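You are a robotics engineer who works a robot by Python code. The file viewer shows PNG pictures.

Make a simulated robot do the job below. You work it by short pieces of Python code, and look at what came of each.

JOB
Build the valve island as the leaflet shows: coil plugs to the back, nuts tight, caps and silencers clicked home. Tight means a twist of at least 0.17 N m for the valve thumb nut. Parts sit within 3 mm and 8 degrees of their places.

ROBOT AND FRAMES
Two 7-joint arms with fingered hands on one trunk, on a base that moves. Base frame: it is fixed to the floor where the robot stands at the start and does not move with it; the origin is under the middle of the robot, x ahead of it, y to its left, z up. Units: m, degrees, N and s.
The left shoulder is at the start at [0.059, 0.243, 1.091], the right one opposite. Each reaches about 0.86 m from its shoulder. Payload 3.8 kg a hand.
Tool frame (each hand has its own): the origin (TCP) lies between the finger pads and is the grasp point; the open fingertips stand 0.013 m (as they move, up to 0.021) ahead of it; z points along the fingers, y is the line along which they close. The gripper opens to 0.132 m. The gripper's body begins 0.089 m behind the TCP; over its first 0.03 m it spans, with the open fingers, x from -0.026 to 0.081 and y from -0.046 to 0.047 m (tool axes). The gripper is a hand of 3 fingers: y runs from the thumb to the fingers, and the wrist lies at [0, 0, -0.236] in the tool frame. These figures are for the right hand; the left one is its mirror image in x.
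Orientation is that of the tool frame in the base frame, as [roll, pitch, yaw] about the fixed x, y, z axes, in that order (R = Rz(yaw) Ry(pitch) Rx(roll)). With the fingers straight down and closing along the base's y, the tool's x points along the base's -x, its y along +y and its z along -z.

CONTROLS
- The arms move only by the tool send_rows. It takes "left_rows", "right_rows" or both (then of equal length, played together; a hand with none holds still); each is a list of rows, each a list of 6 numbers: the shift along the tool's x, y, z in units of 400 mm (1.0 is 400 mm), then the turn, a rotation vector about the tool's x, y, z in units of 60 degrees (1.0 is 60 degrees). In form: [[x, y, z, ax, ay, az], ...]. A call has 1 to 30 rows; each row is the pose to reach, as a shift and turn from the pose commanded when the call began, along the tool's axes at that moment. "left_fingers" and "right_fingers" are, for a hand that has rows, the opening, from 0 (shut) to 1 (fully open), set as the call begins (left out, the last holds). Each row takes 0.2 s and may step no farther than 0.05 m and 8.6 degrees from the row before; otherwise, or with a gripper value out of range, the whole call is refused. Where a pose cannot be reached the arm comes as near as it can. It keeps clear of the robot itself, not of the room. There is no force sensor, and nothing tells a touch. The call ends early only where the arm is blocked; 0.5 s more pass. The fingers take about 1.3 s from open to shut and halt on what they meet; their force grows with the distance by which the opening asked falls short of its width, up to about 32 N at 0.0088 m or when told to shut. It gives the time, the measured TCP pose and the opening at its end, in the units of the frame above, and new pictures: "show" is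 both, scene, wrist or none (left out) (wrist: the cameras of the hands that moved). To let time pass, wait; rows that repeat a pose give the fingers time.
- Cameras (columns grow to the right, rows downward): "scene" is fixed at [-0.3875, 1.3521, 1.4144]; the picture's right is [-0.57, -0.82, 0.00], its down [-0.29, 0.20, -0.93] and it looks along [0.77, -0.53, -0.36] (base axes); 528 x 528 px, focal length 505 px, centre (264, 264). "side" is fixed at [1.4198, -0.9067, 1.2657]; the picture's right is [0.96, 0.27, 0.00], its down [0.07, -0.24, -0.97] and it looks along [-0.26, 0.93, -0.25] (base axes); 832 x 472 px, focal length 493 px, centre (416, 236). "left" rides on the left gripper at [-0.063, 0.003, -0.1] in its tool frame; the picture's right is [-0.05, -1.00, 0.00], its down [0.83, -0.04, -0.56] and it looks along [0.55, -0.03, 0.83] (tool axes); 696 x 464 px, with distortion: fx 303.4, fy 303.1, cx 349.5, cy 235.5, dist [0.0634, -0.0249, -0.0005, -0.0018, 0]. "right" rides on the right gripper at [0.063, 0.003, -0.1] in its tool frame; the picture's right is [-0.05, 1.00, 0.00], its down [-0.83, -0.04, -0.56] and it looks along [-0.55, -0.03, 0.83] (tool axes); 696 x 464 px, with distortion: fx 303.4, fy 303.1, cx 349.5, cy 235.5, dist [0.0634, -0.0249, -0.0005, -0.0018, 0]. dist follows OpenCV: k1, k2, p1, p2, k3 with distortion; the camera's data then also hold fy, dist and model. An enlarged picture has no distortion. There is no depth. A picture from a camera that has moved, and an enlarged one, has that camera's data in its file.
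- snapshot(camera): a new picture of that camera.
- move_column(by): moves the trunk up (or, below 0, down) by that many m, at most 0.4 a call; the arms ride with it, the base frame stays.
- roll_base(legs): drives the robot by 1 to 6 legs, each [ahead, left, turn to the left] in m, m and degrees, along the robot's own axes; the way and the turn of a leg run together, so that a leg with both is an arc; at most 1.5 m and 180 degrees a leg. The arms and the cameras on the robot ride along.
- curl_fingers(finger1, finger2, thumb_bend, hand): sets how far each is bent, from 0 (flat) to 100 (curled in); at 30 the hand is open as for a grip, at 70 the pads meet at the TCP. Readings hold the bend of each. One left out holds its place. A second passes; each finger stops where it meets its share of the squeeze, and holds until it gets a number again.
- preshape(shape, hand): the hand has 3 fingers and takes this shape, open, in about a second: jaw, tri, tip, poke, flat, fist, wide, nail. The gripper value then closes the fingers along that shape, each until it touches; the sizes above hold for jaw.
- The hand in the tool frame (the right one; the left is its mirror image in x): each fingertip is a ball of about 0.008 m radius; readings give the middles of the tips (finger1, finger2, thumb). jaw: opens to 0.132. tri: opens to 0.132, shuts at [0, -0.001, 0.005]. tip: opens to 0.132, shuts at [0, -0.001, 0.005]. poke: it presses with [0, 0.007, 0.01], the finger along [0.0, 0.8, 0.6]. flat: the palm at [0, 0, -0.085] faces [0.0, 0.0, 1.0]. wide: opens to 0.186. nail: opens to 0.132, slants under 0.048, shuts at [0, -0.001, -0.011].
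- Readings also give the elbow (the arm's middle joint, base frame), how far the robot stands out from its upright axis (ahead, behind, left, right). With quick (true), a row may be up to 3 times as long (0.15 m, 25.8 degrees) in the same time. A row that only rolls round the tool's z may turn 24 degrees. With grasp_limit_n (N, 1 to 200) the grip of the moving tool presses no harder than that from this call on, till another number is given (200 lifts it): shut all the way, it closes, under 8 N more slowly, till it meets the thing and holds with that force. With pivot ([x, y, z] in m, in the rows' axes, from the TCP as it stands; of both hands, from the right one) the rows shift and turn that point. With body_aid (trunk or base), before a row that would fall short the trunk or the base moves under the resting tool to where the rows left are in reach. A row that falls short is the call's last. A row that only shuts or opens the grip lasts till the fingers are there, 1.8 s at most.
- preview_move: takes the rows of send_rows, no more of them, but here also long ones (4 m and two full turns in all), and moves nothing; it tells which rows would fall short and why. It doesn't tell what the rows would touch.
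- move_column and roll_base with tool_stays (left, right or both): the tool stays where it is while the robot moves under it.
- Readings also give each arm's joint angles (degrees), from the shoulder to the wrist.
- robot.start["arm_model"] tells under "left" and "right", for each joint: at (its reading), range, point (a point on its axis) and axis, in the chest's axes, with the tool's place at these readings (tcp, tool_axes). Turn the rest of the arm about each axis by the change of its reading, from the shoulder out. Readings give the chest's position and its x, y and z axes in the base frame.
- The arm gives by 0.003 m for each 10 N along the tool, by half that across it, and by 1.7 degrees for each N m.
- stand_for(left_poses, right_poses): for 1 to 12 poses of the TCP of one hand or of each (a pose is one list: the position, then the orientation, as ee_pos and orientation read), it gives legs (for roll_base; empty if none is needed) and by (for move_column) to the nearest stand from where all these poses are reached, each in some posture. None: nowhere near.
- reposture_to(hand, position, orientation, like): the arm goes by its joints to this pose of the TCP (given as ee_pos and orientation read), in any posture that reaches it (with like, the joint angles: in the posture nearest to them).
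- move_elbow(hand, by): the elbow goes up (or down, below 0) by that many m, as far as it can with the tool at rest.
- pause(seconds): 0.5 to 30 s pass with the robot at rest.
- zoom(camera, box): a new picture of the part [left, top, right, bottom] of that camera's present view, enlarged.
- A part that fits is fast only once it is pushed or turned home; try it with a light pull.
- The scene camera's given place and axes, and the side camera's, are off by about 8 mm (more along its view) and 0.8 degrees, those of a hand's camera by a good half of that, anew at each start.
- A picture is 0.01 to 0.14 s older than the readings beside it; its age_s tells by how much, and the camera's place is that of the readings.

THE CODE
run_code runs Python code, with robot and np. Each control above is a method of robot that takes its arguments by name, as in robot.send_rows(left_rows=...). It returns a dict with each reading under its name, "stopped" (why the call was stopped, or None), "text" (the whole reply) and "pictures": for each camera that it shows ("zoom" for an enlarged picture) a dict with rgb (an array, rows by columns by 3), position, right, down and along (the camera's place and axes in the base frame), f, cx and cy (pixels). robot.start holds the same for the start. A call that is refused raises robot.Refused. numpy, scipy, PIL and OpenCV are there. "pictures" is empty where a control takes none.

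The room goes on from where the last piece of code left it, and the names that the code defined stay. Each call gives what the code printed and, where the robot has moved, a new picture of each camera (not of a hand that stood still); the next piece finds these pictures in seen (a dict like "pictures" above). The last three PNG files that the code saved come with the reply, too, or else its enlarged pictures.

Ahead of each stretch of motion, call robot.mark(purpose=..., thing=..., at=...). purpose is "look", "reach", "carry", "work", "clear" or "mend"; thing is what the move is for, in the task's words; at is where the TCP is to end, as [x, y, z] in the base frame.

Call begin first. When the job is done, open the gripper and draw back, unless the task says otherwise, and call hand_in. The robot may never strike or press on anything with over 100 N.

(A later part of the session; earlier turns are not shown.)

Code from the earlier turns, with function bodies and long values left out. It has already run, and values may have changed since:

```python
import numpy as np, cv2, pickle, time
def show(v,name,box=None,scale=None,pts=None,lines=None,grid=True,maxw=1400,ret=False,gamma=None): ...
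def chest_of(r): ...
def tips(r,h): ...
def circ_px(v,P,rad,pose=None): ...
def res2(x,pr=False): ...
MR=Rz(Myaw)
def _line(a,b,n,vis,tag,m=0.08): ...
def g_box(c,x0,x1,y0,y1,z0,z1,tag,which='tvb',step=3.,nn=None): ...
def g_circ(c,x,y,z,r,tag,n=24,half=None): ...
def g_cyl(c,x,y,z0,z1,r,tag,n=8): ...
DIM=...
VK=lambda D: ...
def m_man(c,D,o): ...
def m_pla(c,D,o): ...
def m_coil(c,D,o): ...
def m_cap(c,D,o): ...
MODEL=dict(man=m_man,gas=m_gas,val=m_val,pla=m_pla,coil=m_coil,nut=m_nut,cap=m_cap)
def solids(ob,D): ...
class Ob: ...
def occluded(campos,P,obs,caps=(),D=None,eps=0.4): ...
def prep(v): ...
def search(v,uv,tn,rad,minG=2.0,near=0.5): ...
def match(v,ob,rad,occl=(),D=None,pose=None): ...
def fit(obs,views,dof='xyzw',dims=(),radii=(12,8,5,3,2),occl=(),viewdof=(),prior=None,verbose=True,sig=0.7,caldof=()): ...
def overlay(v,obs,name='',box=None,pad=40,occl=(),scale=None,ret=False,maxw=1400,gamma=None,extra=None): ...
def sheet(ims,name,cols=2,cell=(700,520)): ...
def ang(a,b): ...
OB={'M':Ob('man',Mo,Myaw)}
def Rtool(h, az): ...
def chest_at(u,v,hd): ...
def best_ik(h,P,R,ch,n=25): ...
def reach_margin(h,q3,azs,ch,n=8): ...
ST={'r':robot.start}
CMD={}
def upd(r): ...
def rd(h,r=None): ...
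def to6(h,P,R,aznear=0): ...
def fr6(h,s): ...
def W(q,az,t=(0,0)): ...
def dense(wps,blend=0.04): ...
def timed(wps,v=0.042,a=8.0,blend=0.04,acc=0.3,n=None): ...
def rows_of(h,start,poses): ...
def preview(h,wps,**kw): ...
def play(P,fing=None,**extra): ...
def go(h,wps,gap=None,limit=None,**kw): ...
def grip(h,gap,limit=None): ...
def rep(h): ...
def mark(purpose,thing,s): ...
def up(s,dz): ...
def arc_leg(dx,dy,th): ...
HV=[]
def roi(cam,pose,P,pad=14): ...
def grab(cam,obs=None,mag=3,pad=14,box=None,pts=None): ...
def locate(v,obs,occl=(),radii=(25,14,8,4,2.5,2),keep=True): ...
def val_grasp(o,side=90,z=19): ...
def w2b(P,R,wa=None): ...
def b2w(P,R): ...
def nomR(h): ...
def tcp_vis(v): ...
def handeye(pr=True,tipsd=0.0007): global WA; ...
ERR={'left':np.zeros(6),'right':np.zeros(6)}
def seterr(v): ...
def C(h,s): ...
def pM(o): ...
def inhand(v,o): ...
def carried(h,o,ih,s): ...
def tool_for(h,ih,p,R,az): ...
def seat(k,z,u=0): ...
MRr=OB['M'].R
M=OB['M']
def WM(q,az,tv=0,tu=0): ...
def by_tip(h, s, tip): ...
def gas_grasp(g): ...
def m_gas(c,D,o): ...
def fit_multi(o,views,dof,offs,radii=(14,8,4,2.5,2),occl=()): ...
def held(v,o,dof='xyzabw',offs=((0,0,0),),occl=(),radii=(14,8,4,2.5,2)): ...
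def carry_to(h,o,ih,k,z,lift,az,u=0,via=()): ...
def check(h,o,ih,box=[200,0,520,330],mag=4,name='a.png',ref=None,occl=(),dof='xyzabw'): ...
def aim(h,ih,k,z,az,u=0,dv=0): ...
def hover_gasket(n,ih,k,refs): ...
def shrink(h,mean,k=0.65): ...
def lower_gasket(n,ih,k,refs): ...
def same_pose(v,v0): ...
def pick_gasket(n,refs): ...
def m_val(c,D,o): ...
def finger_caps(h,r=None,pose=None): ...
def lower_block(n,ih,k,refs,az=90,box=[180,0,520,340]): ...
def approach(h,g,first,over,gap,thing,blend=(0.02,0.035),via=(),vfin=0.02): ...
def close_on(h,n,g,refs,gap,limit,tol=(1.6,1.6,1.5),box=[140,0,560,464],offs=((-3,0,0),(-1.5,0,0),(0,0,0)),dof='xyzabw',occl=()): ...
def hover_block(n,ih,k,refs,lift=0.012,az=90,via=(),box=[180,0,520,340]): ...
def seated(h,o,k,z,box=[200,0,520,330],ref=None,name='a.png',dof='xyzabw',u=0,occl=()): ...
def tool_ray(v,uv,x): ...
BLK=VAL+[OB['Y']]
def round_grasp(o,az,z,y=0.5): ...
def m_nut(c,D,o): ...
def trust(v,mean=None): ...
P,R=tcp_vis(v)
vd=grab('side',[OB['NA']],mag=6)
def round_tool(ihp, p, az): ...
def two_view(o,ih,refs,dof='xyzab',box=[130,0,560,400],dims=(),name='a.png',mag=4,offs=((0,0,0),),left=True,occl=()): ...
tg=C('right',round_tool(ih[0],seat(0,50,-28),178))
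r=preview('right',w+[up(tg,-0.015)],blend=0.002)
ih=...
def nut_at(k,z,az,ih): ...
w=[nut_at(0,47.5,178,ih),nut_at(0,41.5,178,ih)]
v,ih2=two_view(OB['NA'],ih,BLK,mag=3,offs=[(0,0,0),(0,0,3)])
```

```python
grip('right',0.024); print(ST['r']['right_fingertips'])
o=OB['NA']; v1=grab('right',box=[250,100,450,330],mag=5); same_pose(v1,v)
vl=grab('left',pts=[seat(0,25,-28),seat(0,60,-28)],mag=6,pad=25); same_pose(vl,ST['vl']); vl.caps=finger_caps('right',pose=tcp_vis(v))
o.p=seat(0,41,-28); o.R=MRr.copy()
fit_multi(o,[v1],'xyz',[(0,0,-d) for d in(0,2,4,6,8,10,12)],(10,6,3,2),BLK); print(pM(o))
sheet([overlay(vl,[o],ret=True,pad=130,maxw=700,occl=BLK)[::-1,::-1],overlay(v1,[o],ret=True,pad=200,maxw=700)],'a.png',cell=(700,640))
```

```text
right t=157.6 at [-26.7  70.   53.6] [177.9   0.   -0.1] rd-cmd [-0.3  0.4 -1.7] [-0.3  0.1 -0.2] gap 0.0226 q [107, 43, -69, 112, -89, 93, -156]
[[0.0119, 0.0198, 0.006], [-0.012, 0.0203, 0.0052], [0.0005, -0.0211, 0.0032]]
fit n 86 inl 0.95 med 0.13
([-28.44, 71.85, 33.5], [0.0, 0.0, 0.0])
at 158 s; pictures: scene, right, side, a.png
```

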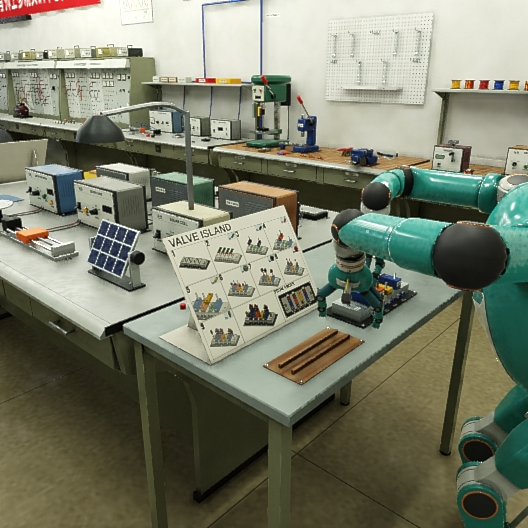

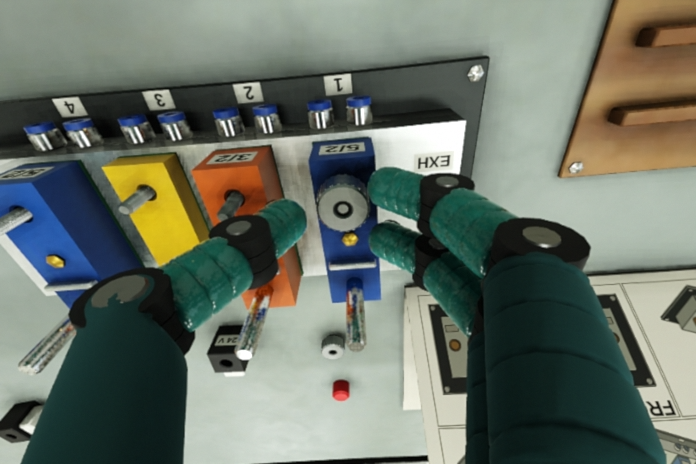

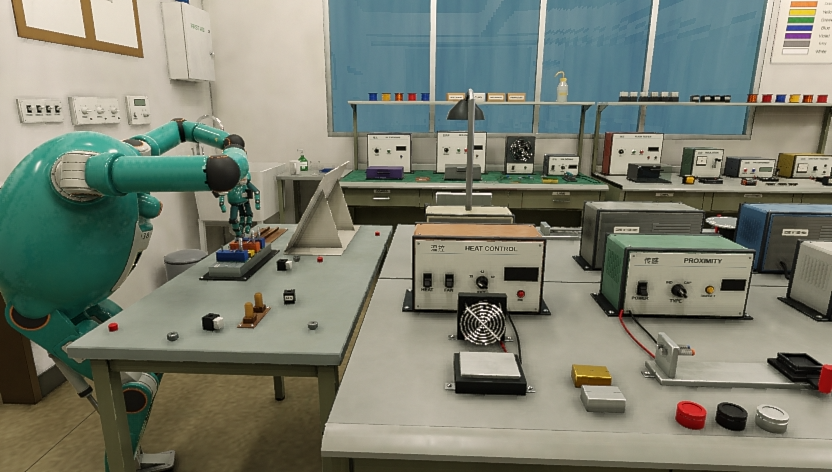

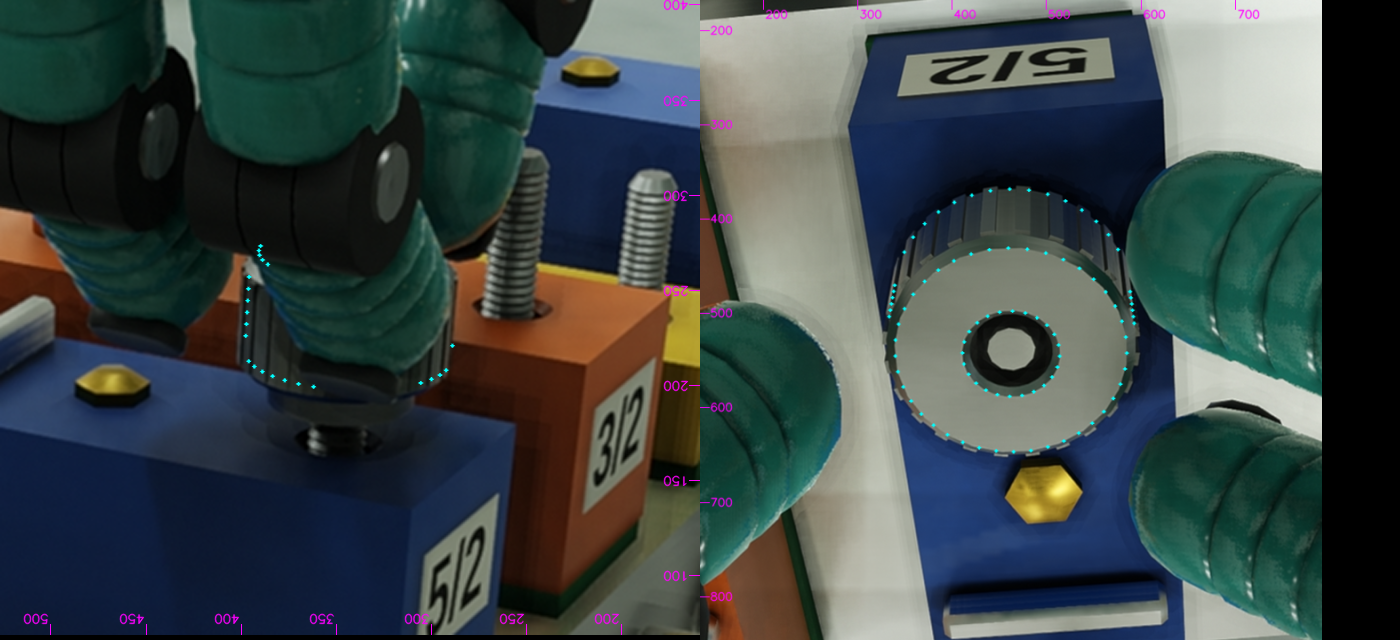

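```python
o.p=seat(0,32.6,-28); DIM['nr']=10.7
fit([o],[v1,vl],'z',dims=['ntr','nhr','nb'],radii=(5,3,2),occl=BLK); print(pM(o))
PIV=np.array([0.7,2.0,0.0])/1000
def nut_tool(k,ztcp,az): return C('right',by_tip('right',np.r_[seat(k,ztcp,-28),az,0,0],PIV*1000))
def roll(k,z0,z1,az0,az1,step=16.0,fing=None,limit=None,mid=0.0):
    prof=timed([np.r_[0,0,0,az0,0,0],np.r_[0,0,0,az1,0,0]],a=step,acc=0.5)[:,3]; t=(prof-az0)/(az1-az0)
    poses=np.array([nut_tool(k,z0+(z1-z0)*ti+mid*np.sin(np.pi*ti),a) for a,ti in zip(prof,t)])
    poses[:,4:]=CMD['right'][4:]; poses[:,3]+=CMD['right'][3]-nut_tool(k,z0,az0)[3]
    rows=np.array(rows_of('right',CMD['right'],poses)); rows[:,3:5]=0; rows[:,5]=-(poses[:,3]-CMD['right'][3])/60
    kw=dict(right_rows=rows.tolist())
    if fing is not None: kw['right_fingers']=fing/0.132
    if limit is not None: kw['grasp_limit_n']=limit
    r=upd(robot.send_rows(**kw)); CMD['right']=poses[-1].copy()
    if r.get('stopped') or 'short' in r['text']: print(r['text'])
    rep('right'); return r
ERR['right']=np.r_[MR@[-0.0004,0.0,0.0001],0,0,0]
z0=pM(o)[0][2]
s=nut_tool(0,z0+16.0,178); mark('work','thumb nut',s)
go('right',[s],v=0.004); grip('right',0,limit=20); print(ST['r']['right_fingertips'])
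va=grab('right',box=[130,0,560,400],mag=3); trust(va); locate(va,[M]+BLK,occl=[o],radii=(14,8,4,2.5,2)); seterr(va)
fit([o],[va],'z',radii=(5,3,2),occl=BLK); print(pM(o),inhand(va,o)[0]*1000)
overlay(va,[o],'a.png',pad=150,maxw=700)
```

```text
fit n 102 inl 0.69 med 0.78 {'ntr': np.float64(9.62), 'nhr': np.float64(3.95), 'nb': np.float64(4.02)}
([-28.0, 72.0, 32.74], [0.0, 0.0, 0.0])
right t=158.7 at [-28.1  69.6  47. ] [177.9   0.   -0.1] rd-cmd [-1.  -0.2 -2. ] [-0.1  0.  -0.1] gap 0.0226 q [107, 43, -70, 112, -90, 93, -156]
right t=159.6 at [-28.3  69.9  46.9] [177.9   0.   -0.1] rd-cmd [-1.2  0.  -2.1] [-0.1  0.  -0.1] gap 0.0112 q [107, 43, -70, 112, -90, 93, -156]
[[0.0123, 0.0142, 0.0054], [-0.0115, 0.0136, 0.0045], [0.0003, -0.0152, 0.0036]]
fit n 450 inl 0.88 med 0.39 {}
 view shift (M, mm) [-0.83 -0.98 -1.68] rot [ 0.05 -0.02 -0.02] sd [0.06 0.06 0.05]
 tcp(vis) [-27.46  69.92  49.2 ] [177.89   0.18  -0.12] err [-0.4   0.08  0.22] [-0.11  0.18 -0.12]
fit n 72 inl 0.72 med 0.79 {}
([-28.0, 72.0, 33.0], [0.0, 0.0, 0.0]) [ 0.7458  1.8711 15.8603]
at 160 s; pictures: scene, right, side, a.png
```

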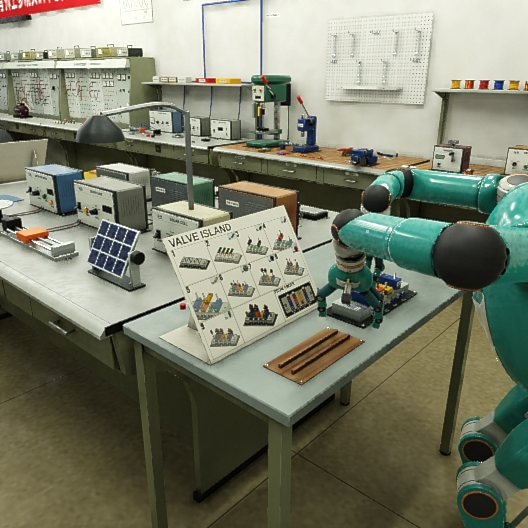

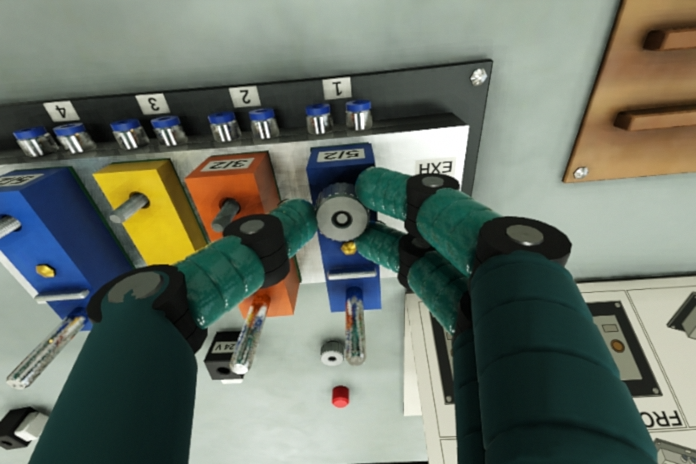

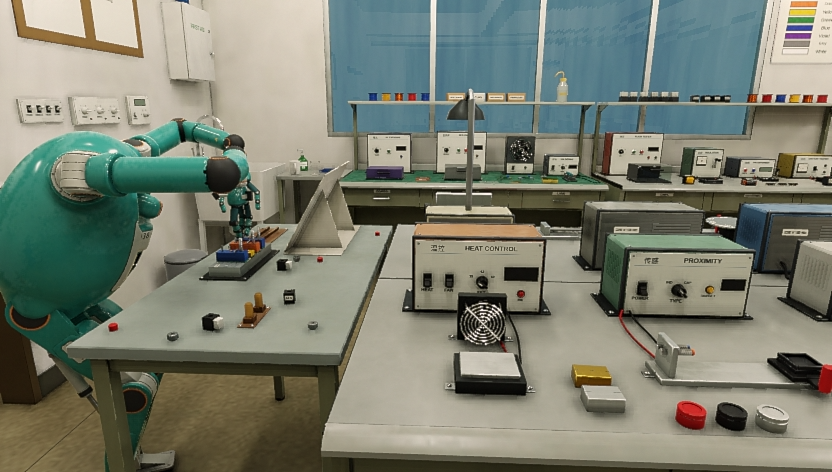

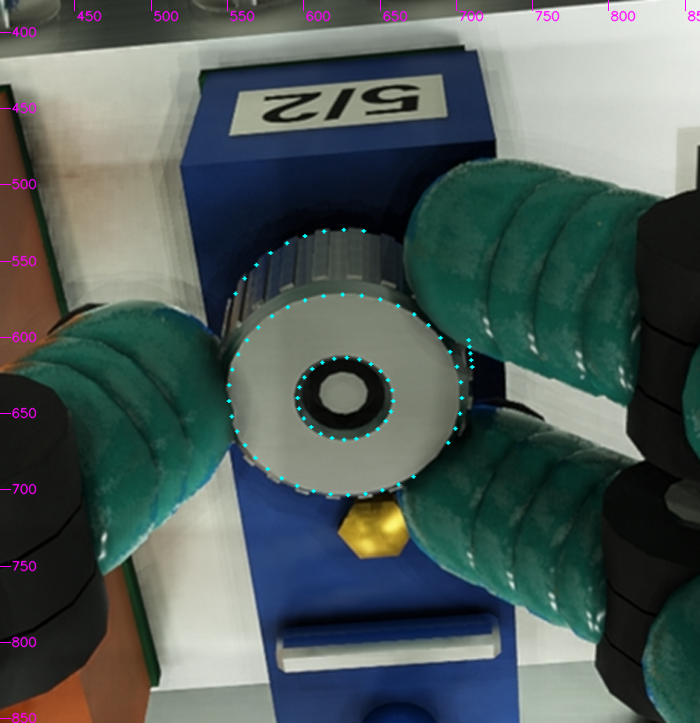

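```python
def nut_state(k,o,name='a.png',refs=None,left=True,zs=(0,-1,-2,-3,1)):
    refs=BLK if refs is None else refs
    v=grab('right',box=[130,0,560,400],mag=4); trust(v); locate(v,[M]+refs,occl=[o],radii=(14,8,4,2.5,2)); seterr(v)
    z=pM(o)[0][2]; o.p=seat(k,z,-28); o.R=MRr.copy()
    fit_multi(o,[v],'z',[(0,0,d) for d in zs],(6,4,3,2),refs); a=pM(o)[0][2]
    c=o.copy(); fit([c],[v],'xyz',radii=(4,3,2),occl=refs,verbose=False); print(' nut z (on axis)',a,'free',pM(c)[0],'in hand',np.round(inhand(v,c)[0]*1000,2),'tips',v.tips.tolist())
    ims=[overlay(v,[o],ret=True,pad=170,maxw=700,occl=refs)]
    if left:
        vl=grab('left',pts=[seat(k,15,-28),seat(k,50,-28)],mag=6,pad=22); same_pose(vl,ST['vl']); vl.caps=finger_caps('right',pose=tcp_vis(v))
        c0=vl.proj(o.w([0,0,5])); ims.append(show(vl,'',box=[c0[0]-130,c0[1]-110,c0[0]+130,c0[1]+130],ret=True,maxw=700,grid=False,gamma=0.75)[::-1,::-1])
    sheet(ims,name,cell=(700,640)); return v
ERR['right']=np.r_[MR@[-0.0004,0.0,0.0001],0,0,0]
mark('work','thumb nut',CMD['right'])
try:
    roll(0,z0+16.0,z0+14.8,178,0)
    vb=nut_state(0,o)
except robot.Refused as e: print('refused',e)
```

```text
right t=162.8 at [-28.4  74.   46.8] [-0.3 -0.1 -0.1] rd-cmd [-0.   0.1 -1. ] [-0.3 -0.1 -0.1] gap 0.0108 q [106, 42, -69, 111, -90, 93, 22]
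fit n 251 inl 0.73 med 0.55 {}
 view shift (M, mm) [-1.55  0.33 -0.69] rot [ 0.27 -0.64  0.73] sd [0.04 0.03 0.02]
 tcp(vis) [-29.35  73.82  47.68] [ 0.54  0.44 -0.68] err [-0.96 -0.04 -0.1 ] [ 0.54  0.44 -0.68]
fit n 50 inl 0.60 med 1.06
 nut z (on axis) 33.39 free [-28.44, 71.78, 32.58] in hand [ 0.61  2.26 14.76] tips [[0.0122, 0.0135, 0.0055], [-0.0119, 0.0119, 0.0055], [0.0003, -0.0139, 0.0036]]
at 163 s; pictures: scene, right, side, a.png
```

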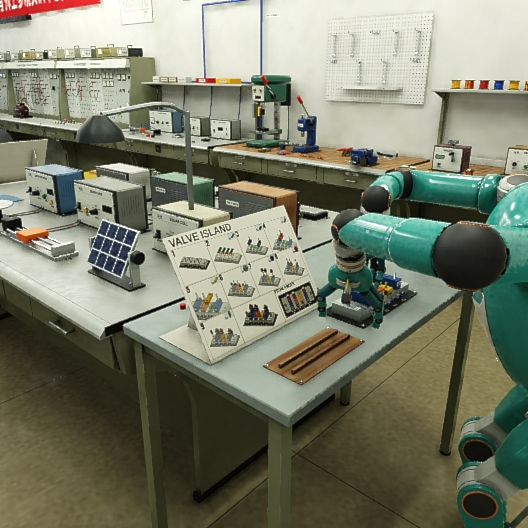

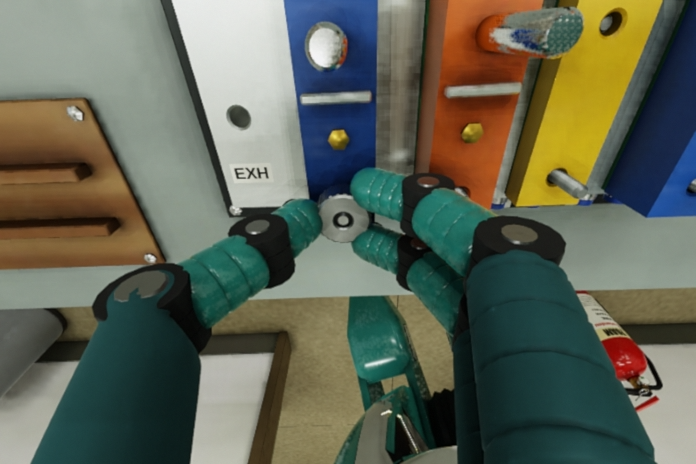

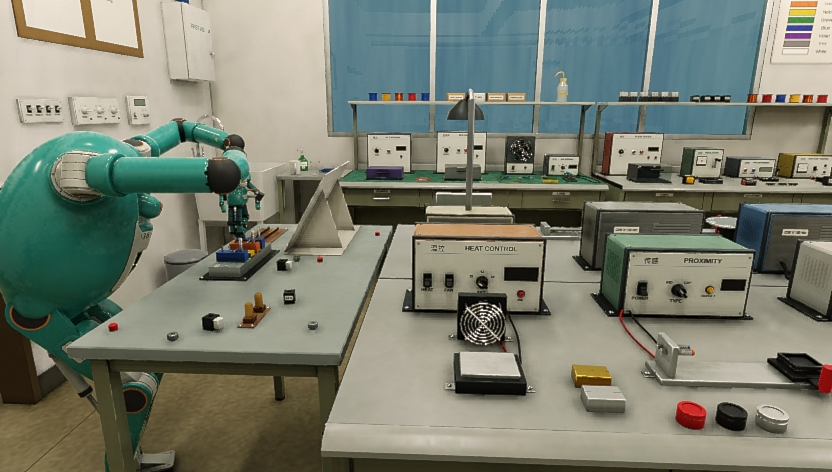

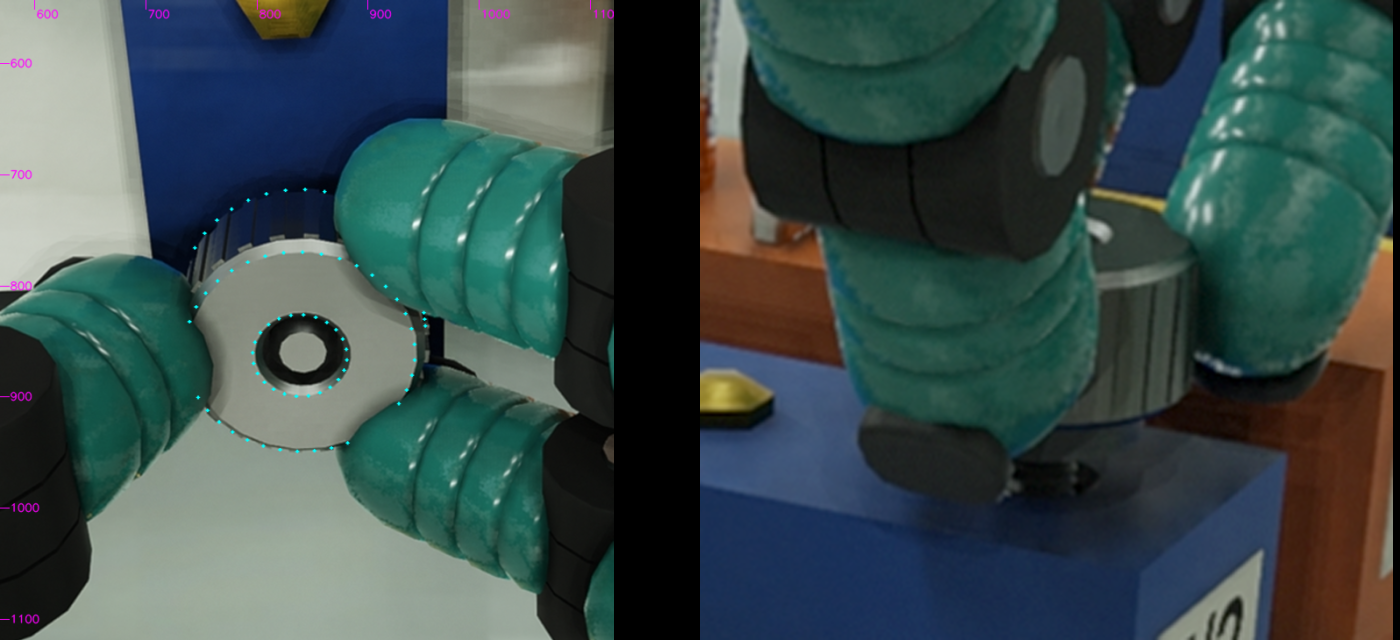

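```python
lib=r'''
MODEL['disc']=lambda c,D,o:g_circ(c,0,0,0,D['str_'],'d',24)
def nut_vs_stud(v,k,o):
    top=45.8 if k!=2 else 31.8
    d=Ob('disc',seat(k,top,-28),M.yaw); fit([d],[v],'xy',radii=(10,6,3,2),verbose=False)
    c=o.copy(); c.o=dict(skip=('ns','nb')); z=pM(c)[0][2]; c.p=seat(k,z,-28); fit([c],[v],'xy',radii=(10,6,3,2),verbose=False)
    e=(c.p-d.p)[:2]; w=(c.w([0,0,14])-v.pose()[0]); t=w[:2]/-w[2]; tn=np.linalg.norm(t)
    dz=(e@t)/tn**2*1000; lat=(e[0]*t[1]-e[1]*t[0])/tn*1000
    return round(z+dz,2),round(lat,2)
def nut_left(k,o,vl,show_=True):
    c=o.copy(); c.R=MRr.copy(); c.p=seat(k,pM(o)[0][2],-28); c.o=dict(skip=('ns','nh'))
    f=fit([c],[vl],'z',radii=(6,4,3,2),occl=BLK,verbose=False); return (round(pM(c)[0][2],2),f['n'],round(f['inl'],2)) if f else None,c
'''
open('lib11.py','w').write(lib); exec(lib)
o.p=seat(0,32.7,-28)
print([nut_vs_stud(x,0,o) for x in(v1,va,vb)])
vl2=grab('left',[M,o],mag=6,pad=10); vl2.caps=finger_caps('left')+finger_caps('right'); locate(vl2,[M]+BLK,occl=[o],radii=(10,5,3,2),keep=False)
a,c1=nut_left(0,o,vl); b,c2=nut_left(0,o,vl2); print(a,b)
HV.remove(vb); vb.d[:]=0; trust(vb); 
sheet([overlay(vl,[c1],ret=True,pad=50,maxw=700,occl=BLK,gamma=0.7)[::-1,::-1],overlay(vl2,[c2],ret=True,pad=50,maxw=700,occl=BLK,gamma=0.7)[::-1,::-1]],'a.png',cell=(700,640))
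overlay(vb,[M]+BLK,'b.png',box=[0,0,9999,700],scale=0.8)
```

```text
[(np.float64(32.7), np.float64(0.0)), (np.float64(32.73), np.float64(-0.0)), (np.float64(32.37), np.float64(-0.01))]
fit n 607 inl 0.96 med 0.21 {}
 view shift (M, mm) [-0.4   0.32  0.01] rot [-0.02 -0.02  0.09] sd [0.11 0.07 0.13]
(32.73, 19, 0.89) (32.21, 21, 0.95)
at 163 s; pictures: a.png, b.png
```

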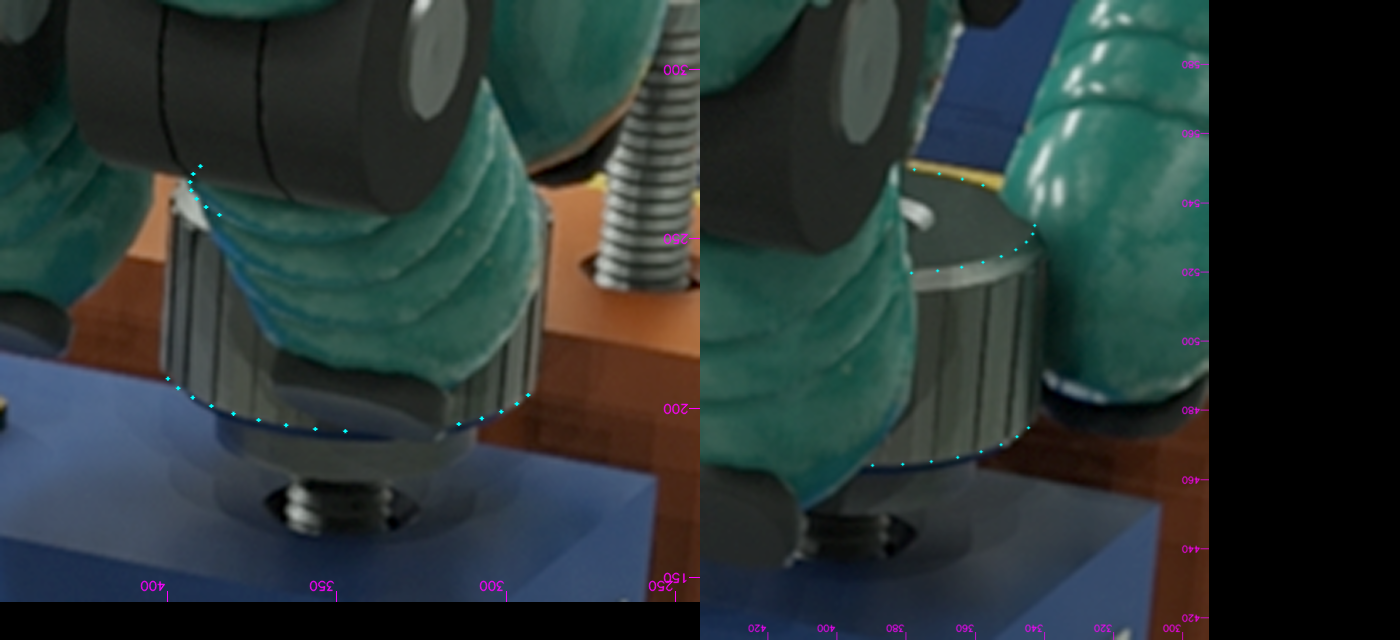

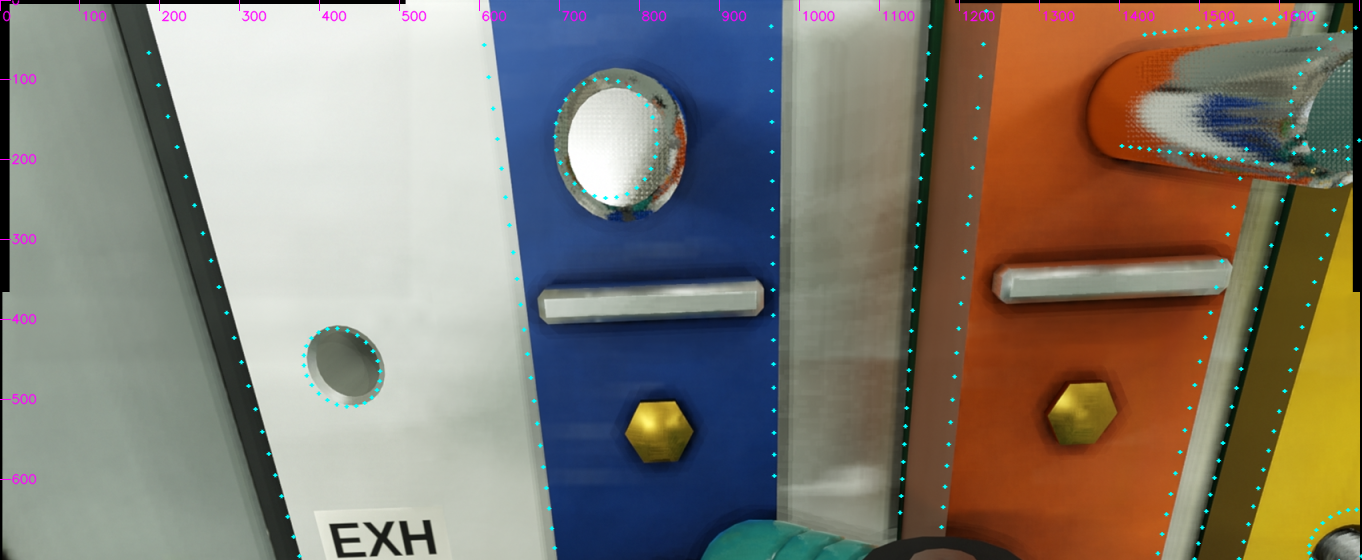

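```python
def nut_quick(k,o,name='a.png'):
    v=grab('right',box=[290,175,400,252],mag=6); trust(v); q=nut_vs_stud(v,k,o); o.p=seat(k,q[0],-28); o.R=MRr.copy()
    print(' nut z',q,'tips',v.tips.tolist())
    if name: show(v,name,scale=0.9,grid=False)
    return v
ERR['right']=np.r_[MR@[-0.0004,0.0,0.0001],0,0,0]
mark('work','thumb nut',CMD['right'])
roll(0,z0+14.8,z0+14.8,0,-142)
vc=nut_quick(0,o)
```

```text
right t=165.3 at [-26.8  70.4  46.5] [-141.9   -0.2   -0.1] rd-cmd [-0.9 -0.3 -1.3] [ 0.1 -0.2 -0.1] gap 0.0112 q [106, 43, -70, 111, -90, 92, 163]
 nut z (np.float64(31.82), np.float64(-0.01)) tips [[0.012, 0.0139, 0.0052], [-0.0115, 0.0137, 0.0047], [0.0003, -0.0139, 0.0036]]
at 165 s; pictures: scene, right, side, a.png
```

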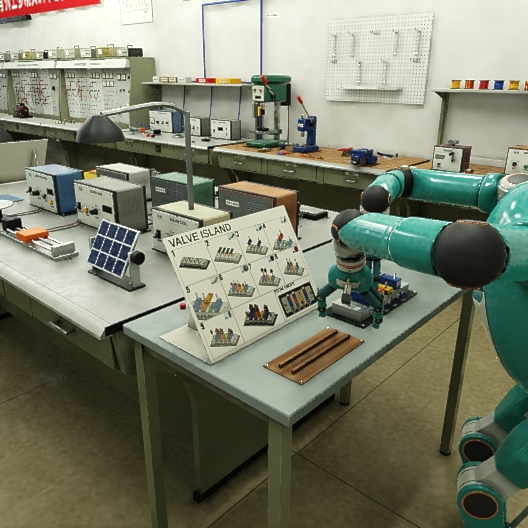

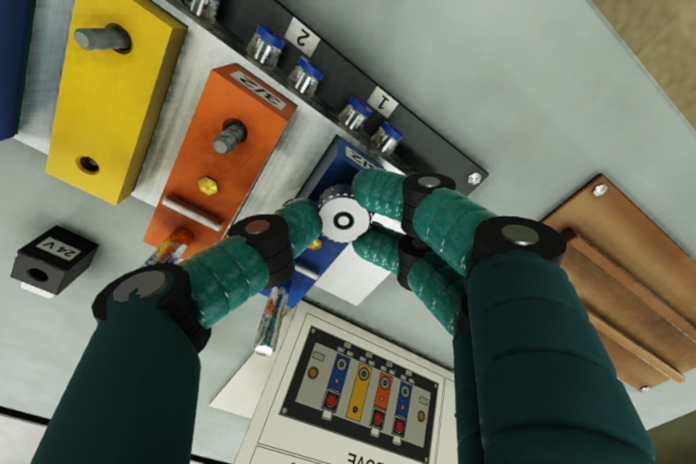

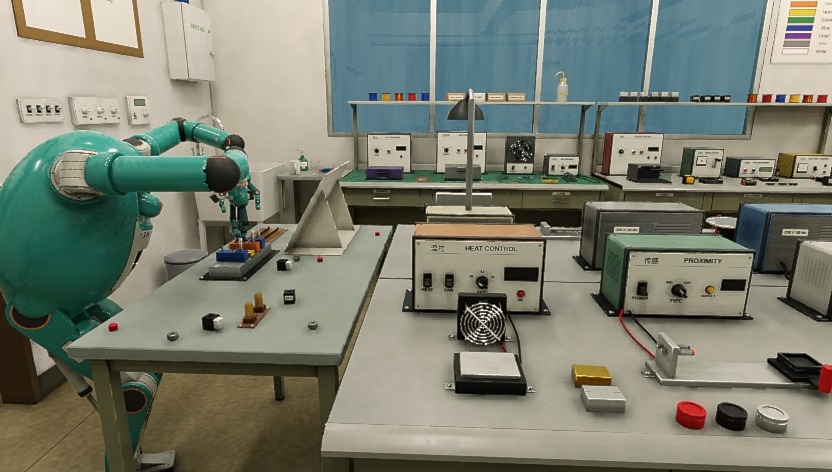

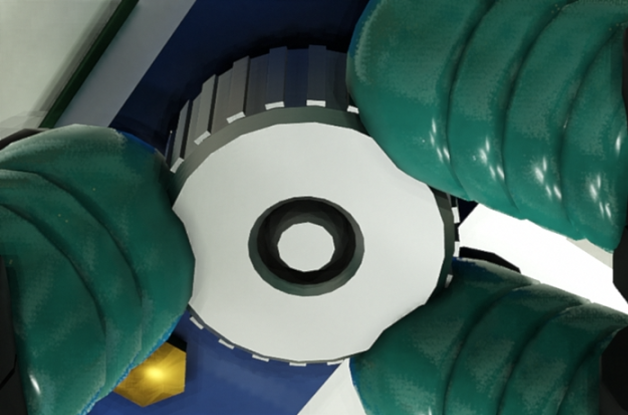

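```python
AZ0,AZ1=186,-145
def stroke(k,o,az0=AZ0,az1=AZ1,limit=10,dz=16.0,zmin=None,name=None,gap=0.021):
    z=pM(o)[0][2]; zmin=(45.0 if k!=2 else 30.5) if zmin is None else zmin
    cur=M.l(CMD['right'][:3]+ERR['right'][:3])[2]; zs=max(z+dz,zmin); ze=max(zs-(az0-az1)/360,zmin)
    mark('work','thumb nut',nut_tool(k,ze,az1))
    roll(k,cur,zs,ST['az'],az0,step=22,fing=gap,mid=0.5); ST['az']=az0
    if ST['r'].get('stopped'): return None
    roll(k,zs,ze,az0,az1,step=20,fing=0,limit=limit); ST['az']=az1
    o.p=seat(k,max(z-(az0-az1)/360,28.8 if k!=2 else 14.8),-28)
    return nut_quick(k,o,name)
ST['az']=-142
vq=stroke(0,o,name='a.png')
```

```text
right t=169.1 at [-26.9  70.1  46.9] [186.    0.2  -0. ] rd-cmd [-0.1  0.2 -1.1] [-0.   0.2 -0. ] gap 0.0205 q [106, 43, -70, 112, -90, 93, -164]
right t=173.4 at [-25.3  69.8  45.8] [-145.3   -0.1   -0.2] rd-cmd [ 0.7 -0.8 -1.3] [-0.3 -0.1 -0.2] gap 0.0118 q [106, 43, -70, 111, -90, 93, 166]
 nut z (np.float64(30.8), np.float64(-0.03)) tips [[0.0115, 0.0151, 0.0055], [-0.012, 0.0124, 0.0049], [-0.001, -0.0143, 0.0033]]
at 173 s; pictures: scene, right, side, a.png
```

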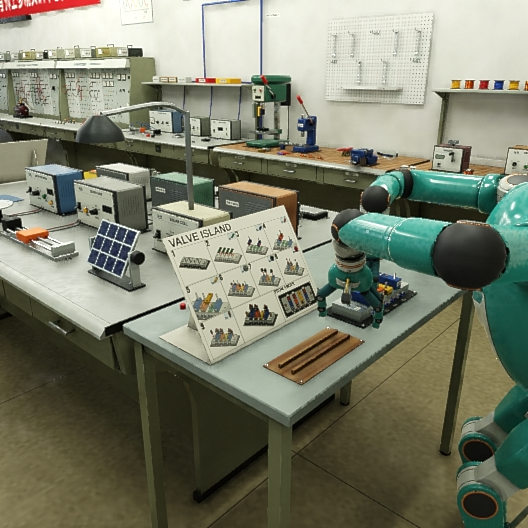

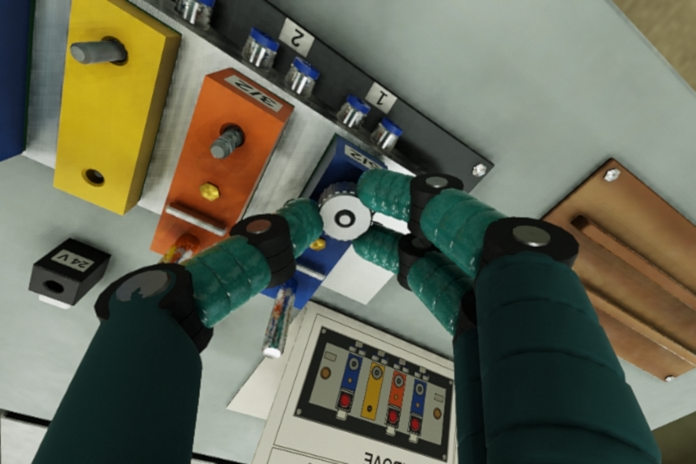

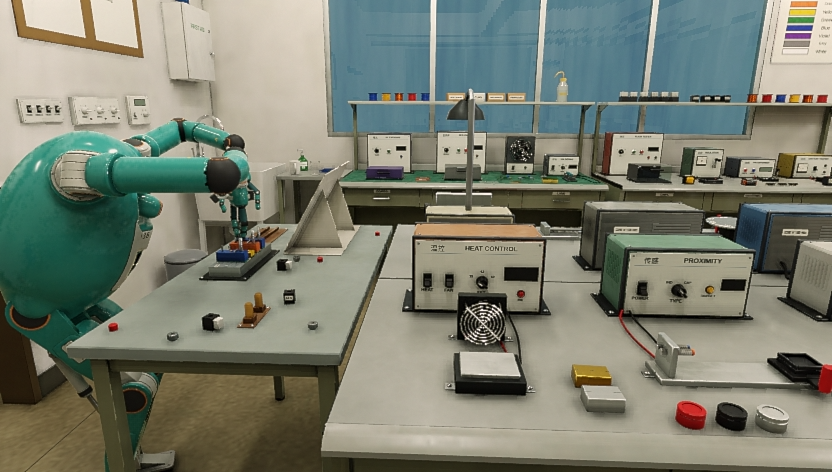

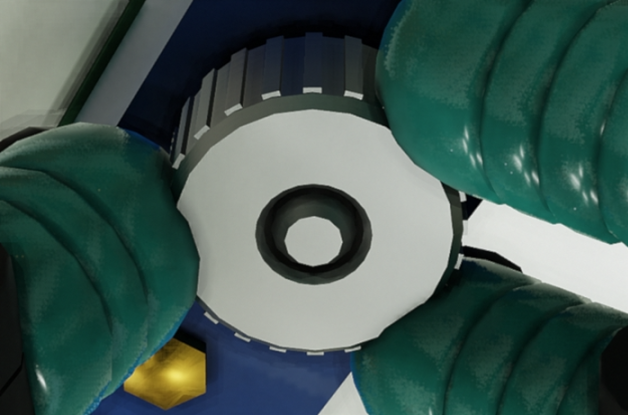

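```python
vq=stroke(0,o)
vq=stroke(0,o,limit=20,name='a.png')
```

```text
right t=177.5 at [-27.   70.3  45.7] [185.8  -0.    0.1] rd-cmd [-0.2  0.3 -1.3] [-0.2 -0.   0.1] gap 0.0202 q [106, 43, -70, 112, -90, 93, -164]
right t=181.7 at [-26.7  70.3  44.6] [-145.2    0.1    0.1] rd-cmd [-0.7 -0.3 -1.5] [-0.2  0.1  0.1] gap 0.0119 q [106, 43, -69, 112, -90, 93, 166]
 nut z (np.float64(30.1), np.float64(0.12)) tips [[0.0126, 0.015, 0.0046], [-0.0121, 0.0129, 0.0053], [-0.0004, -0.0133, 0.0038]]
right t=185.6 at [-27.5  70.2  46.3] [186.3  -0.1  -0.1] rd-cmd [-0.7  0.2 -0. ] [ 0.3 -0.1 -0.1] gap 0.0195 q [105, 43, -69, 112, -90, 93, -165]
right t=189.8 at [-26.5  69.3  43.8] [-144.9    0.     0. ] rd-cmd [-0.6 -1.4 -1.6] [0.1 0.  0. ] gap 0.0122 q [106, 43, -69, 112, -90, 93, 166]
 nut z (np.float64(29.25), np.float64(0.1)) tips [[0.0115, 0.0142, 0.0049], [-0.0122, 0.0133, 0.0048], [-0.0003, -0.0144, 0.0041]]
at 190 s; pictures: scene, side, a.png
```

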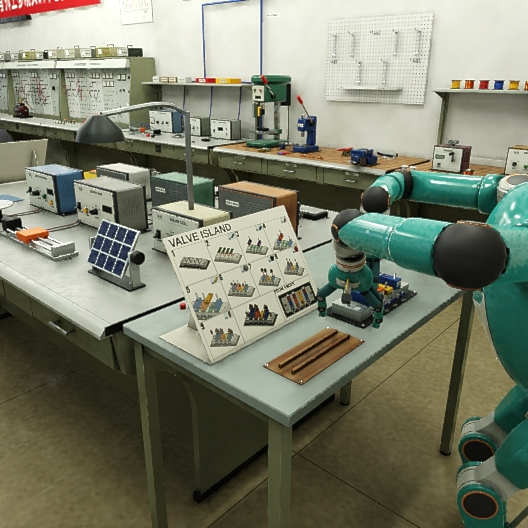

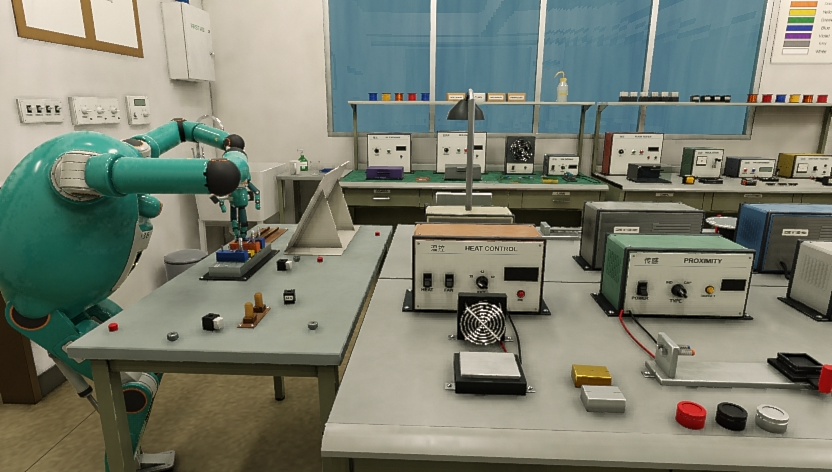

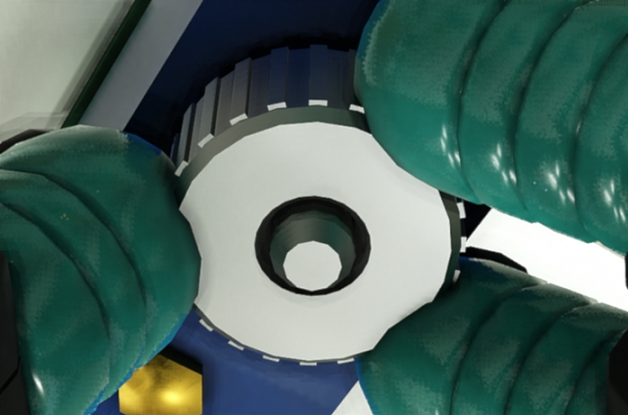

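```python
lib=r'''
def rib(v,k,o):
    c=o.copy(); c.o=dict(skip=('ns','nb')); fit([c],[v],'xy',radii=(10,6,3,2),verbose=False)
    p=v.pose()[0]; d=p-c.p; a0=np.arctan2(d[1],d[0]); g=cv2.cvtColor(v.img,cv2.COLOR_RGB2GRAY).astype(np.float32); out=[]
    for lo,hi in((-45,0),(165,195)):
        th=a0+np.radians(np.linspace(lo,hi,181)[:-1]); s=0
        for r_ in(10.6,10.75):
            uv=v.proj(c.p+np.stack([r_*np.cos(th),r_*np.sin(th),0*th+13.1],1)/1000).astype(np.float32); s=s+cv2.remap(g,uv[None,:,0],uv[None,:,1],cv2.INTER_LINEAR)[0]
        s=s-np.polyval(np.polyfit(th,s,1),th); z=np.sum(s*np.exp(24j*th)); out.append((round(np.degrees(np.angle(z))/24%15,1),round(abs(z)/len(th),1)))
    return out
'''
open('lib12.py','w').write(lib); exec(lib)
print(rib(vq,0,o))
k=0
mark('work','thumb nut',nut_tool(0,45.0,-100))
roll(0,45.0,45.2,-145,75,step=22,fing=0.021,mid=0.5)
vq=nut_quick(0,o,None); print(rib(vq,0,o))
grip('right',0,limit=20)
roll(0,45.2,45.0,75,-100,step=14); ST['az']=-100
vq=nut_quick(0,o); print(rib(vq,0,o))
```

```text
[(np.float64(12.6), np.float64(40.1)), (np.float64(13.2), np.float64(66.9))]
right t=192.9 at [-31.5  72.3  43.9] [75.1  0.1  0.1] rd-cmd [-1.7  0.6 -1.5] [0.1 0.1 0.1] gap 0.02 q [105, 42, -69, 112, -91, 93, -53]
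 nut z (np.float64(29.45), np.float64(-0.09)) tips [[0.0121, 0.0179, 0.005], [-0.0118, 0.0187, 0.0054], [-0.0003, -0.0183, 0.0042]]
[(np.float64(1.3), np.float64(10.4)), (np.float64(13.0), np.float64(17.4))]
right t=194.0 at [-32.   72.4  43.8] [74.8 -0.1  0. ] rd-cmd [-2.2  0.7 -1.6] [-0.2 -0.1  0. ] gap 0.0116 q [105, 42, -69, 112, -91, 93, -53]
right t=197.3 at [-26.1  71.9  42.7] [-100.3    0.1   -0.1] rd-cmd [-0.5 -0.3 -2.5] [-0.3  0.1 -0.1] gap 0.0115 q [105, 42, -69, 111, -91, 93, 121]
 nut z (np.float64(28.75), np.float64(0.01)) tips [[0.0124, 0.0137, 0.0053], [-0.0116, 0.0137, 0.0055], [0.0003, -0.0134, 0.004]]
[(np.float64(8.2), np.float64(31.7)), (np.float64(15.0), np.float64(24.1))]
at 197 s; pictures: scene, right, side, a.png
```

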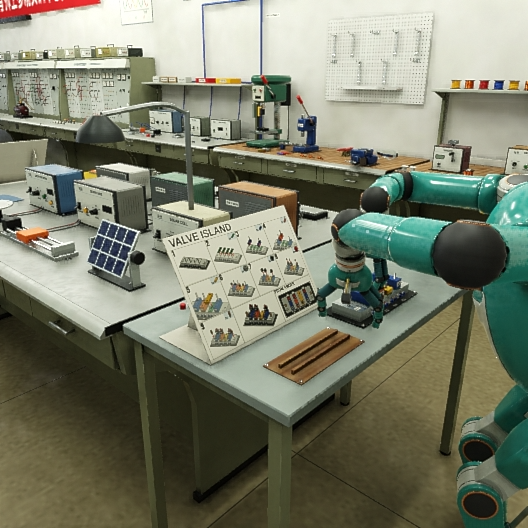

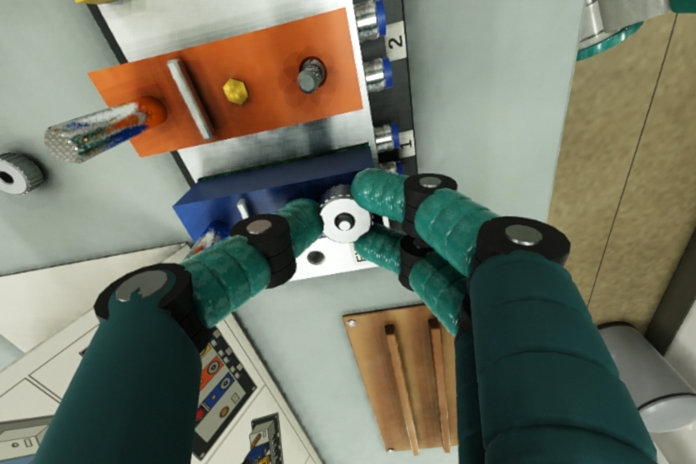

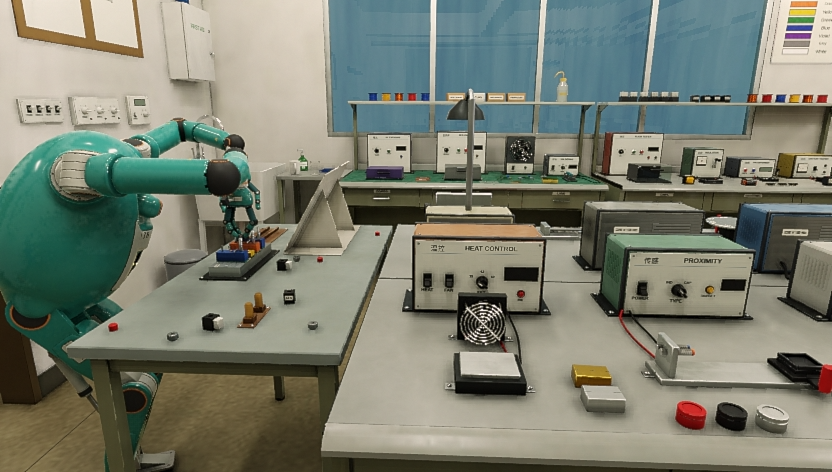

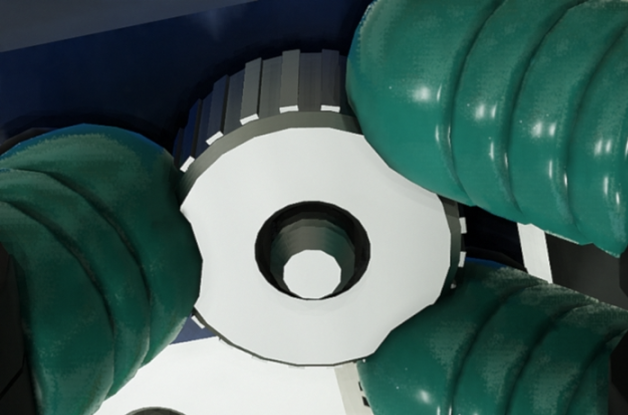

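```python
roll(0,45.0,45.0,-100,-122,step=6); ST['az']=-122
vq=nut_quick(0,o); print(rib(vq,0,o))
vA=grab('right',box=[130,0,560,400],mag=4); trust(vA)
fit([M]+BLK,[vA],['','xyw','xyw','',''],viewdof=[0],radii=(14,8,4,2.5,2),occl=[o]); seterr(vA); print([pM(x) for x in BLK])
```

```text
right t=198.7 at [-25.7  71.   42.8] [-122.2   -0.3    0.1] rd-cmd [-0.1 -0.4 -2.4] [-0.2 -0.3  0.1] gap 0.0115 q [106, 43, -70, 111, -90, 93, 143]
 nut z (np.float64(28.64), np.float64(0.02)) tips [[0.0124, 0.0137, 0.0053], [-0.0116, 0.0137, 0.0055], [0.0003, -0.0134, 0.004]]
[(np.float64(11.4), np.float64(37.7)), (np.float64(4.4), np.float64(27.4))]
fit n 349 inl 0.94 med 0.20 {}
 tcp(vis) [-25.64  70.55  44.57] [-121.77    0.02    0.1 ] err [-0.01 -0.84 -0.67] [0.23 0.02 0.1 ]
[([-0.45, 72.45, 2.8], [0.0, 0.0, -0.24]), ([-0.23, 23.42, 2.8], [0.0, 0.0, 0.12]), ([-0.43, -71.54, 2.8], [0.0, 0.0, -0.16]), ([-0.17, -23.36, 2.92], [0.02, -0.18, 0.08])]
at 199 s; pictures: scene, right, side, a.png
```

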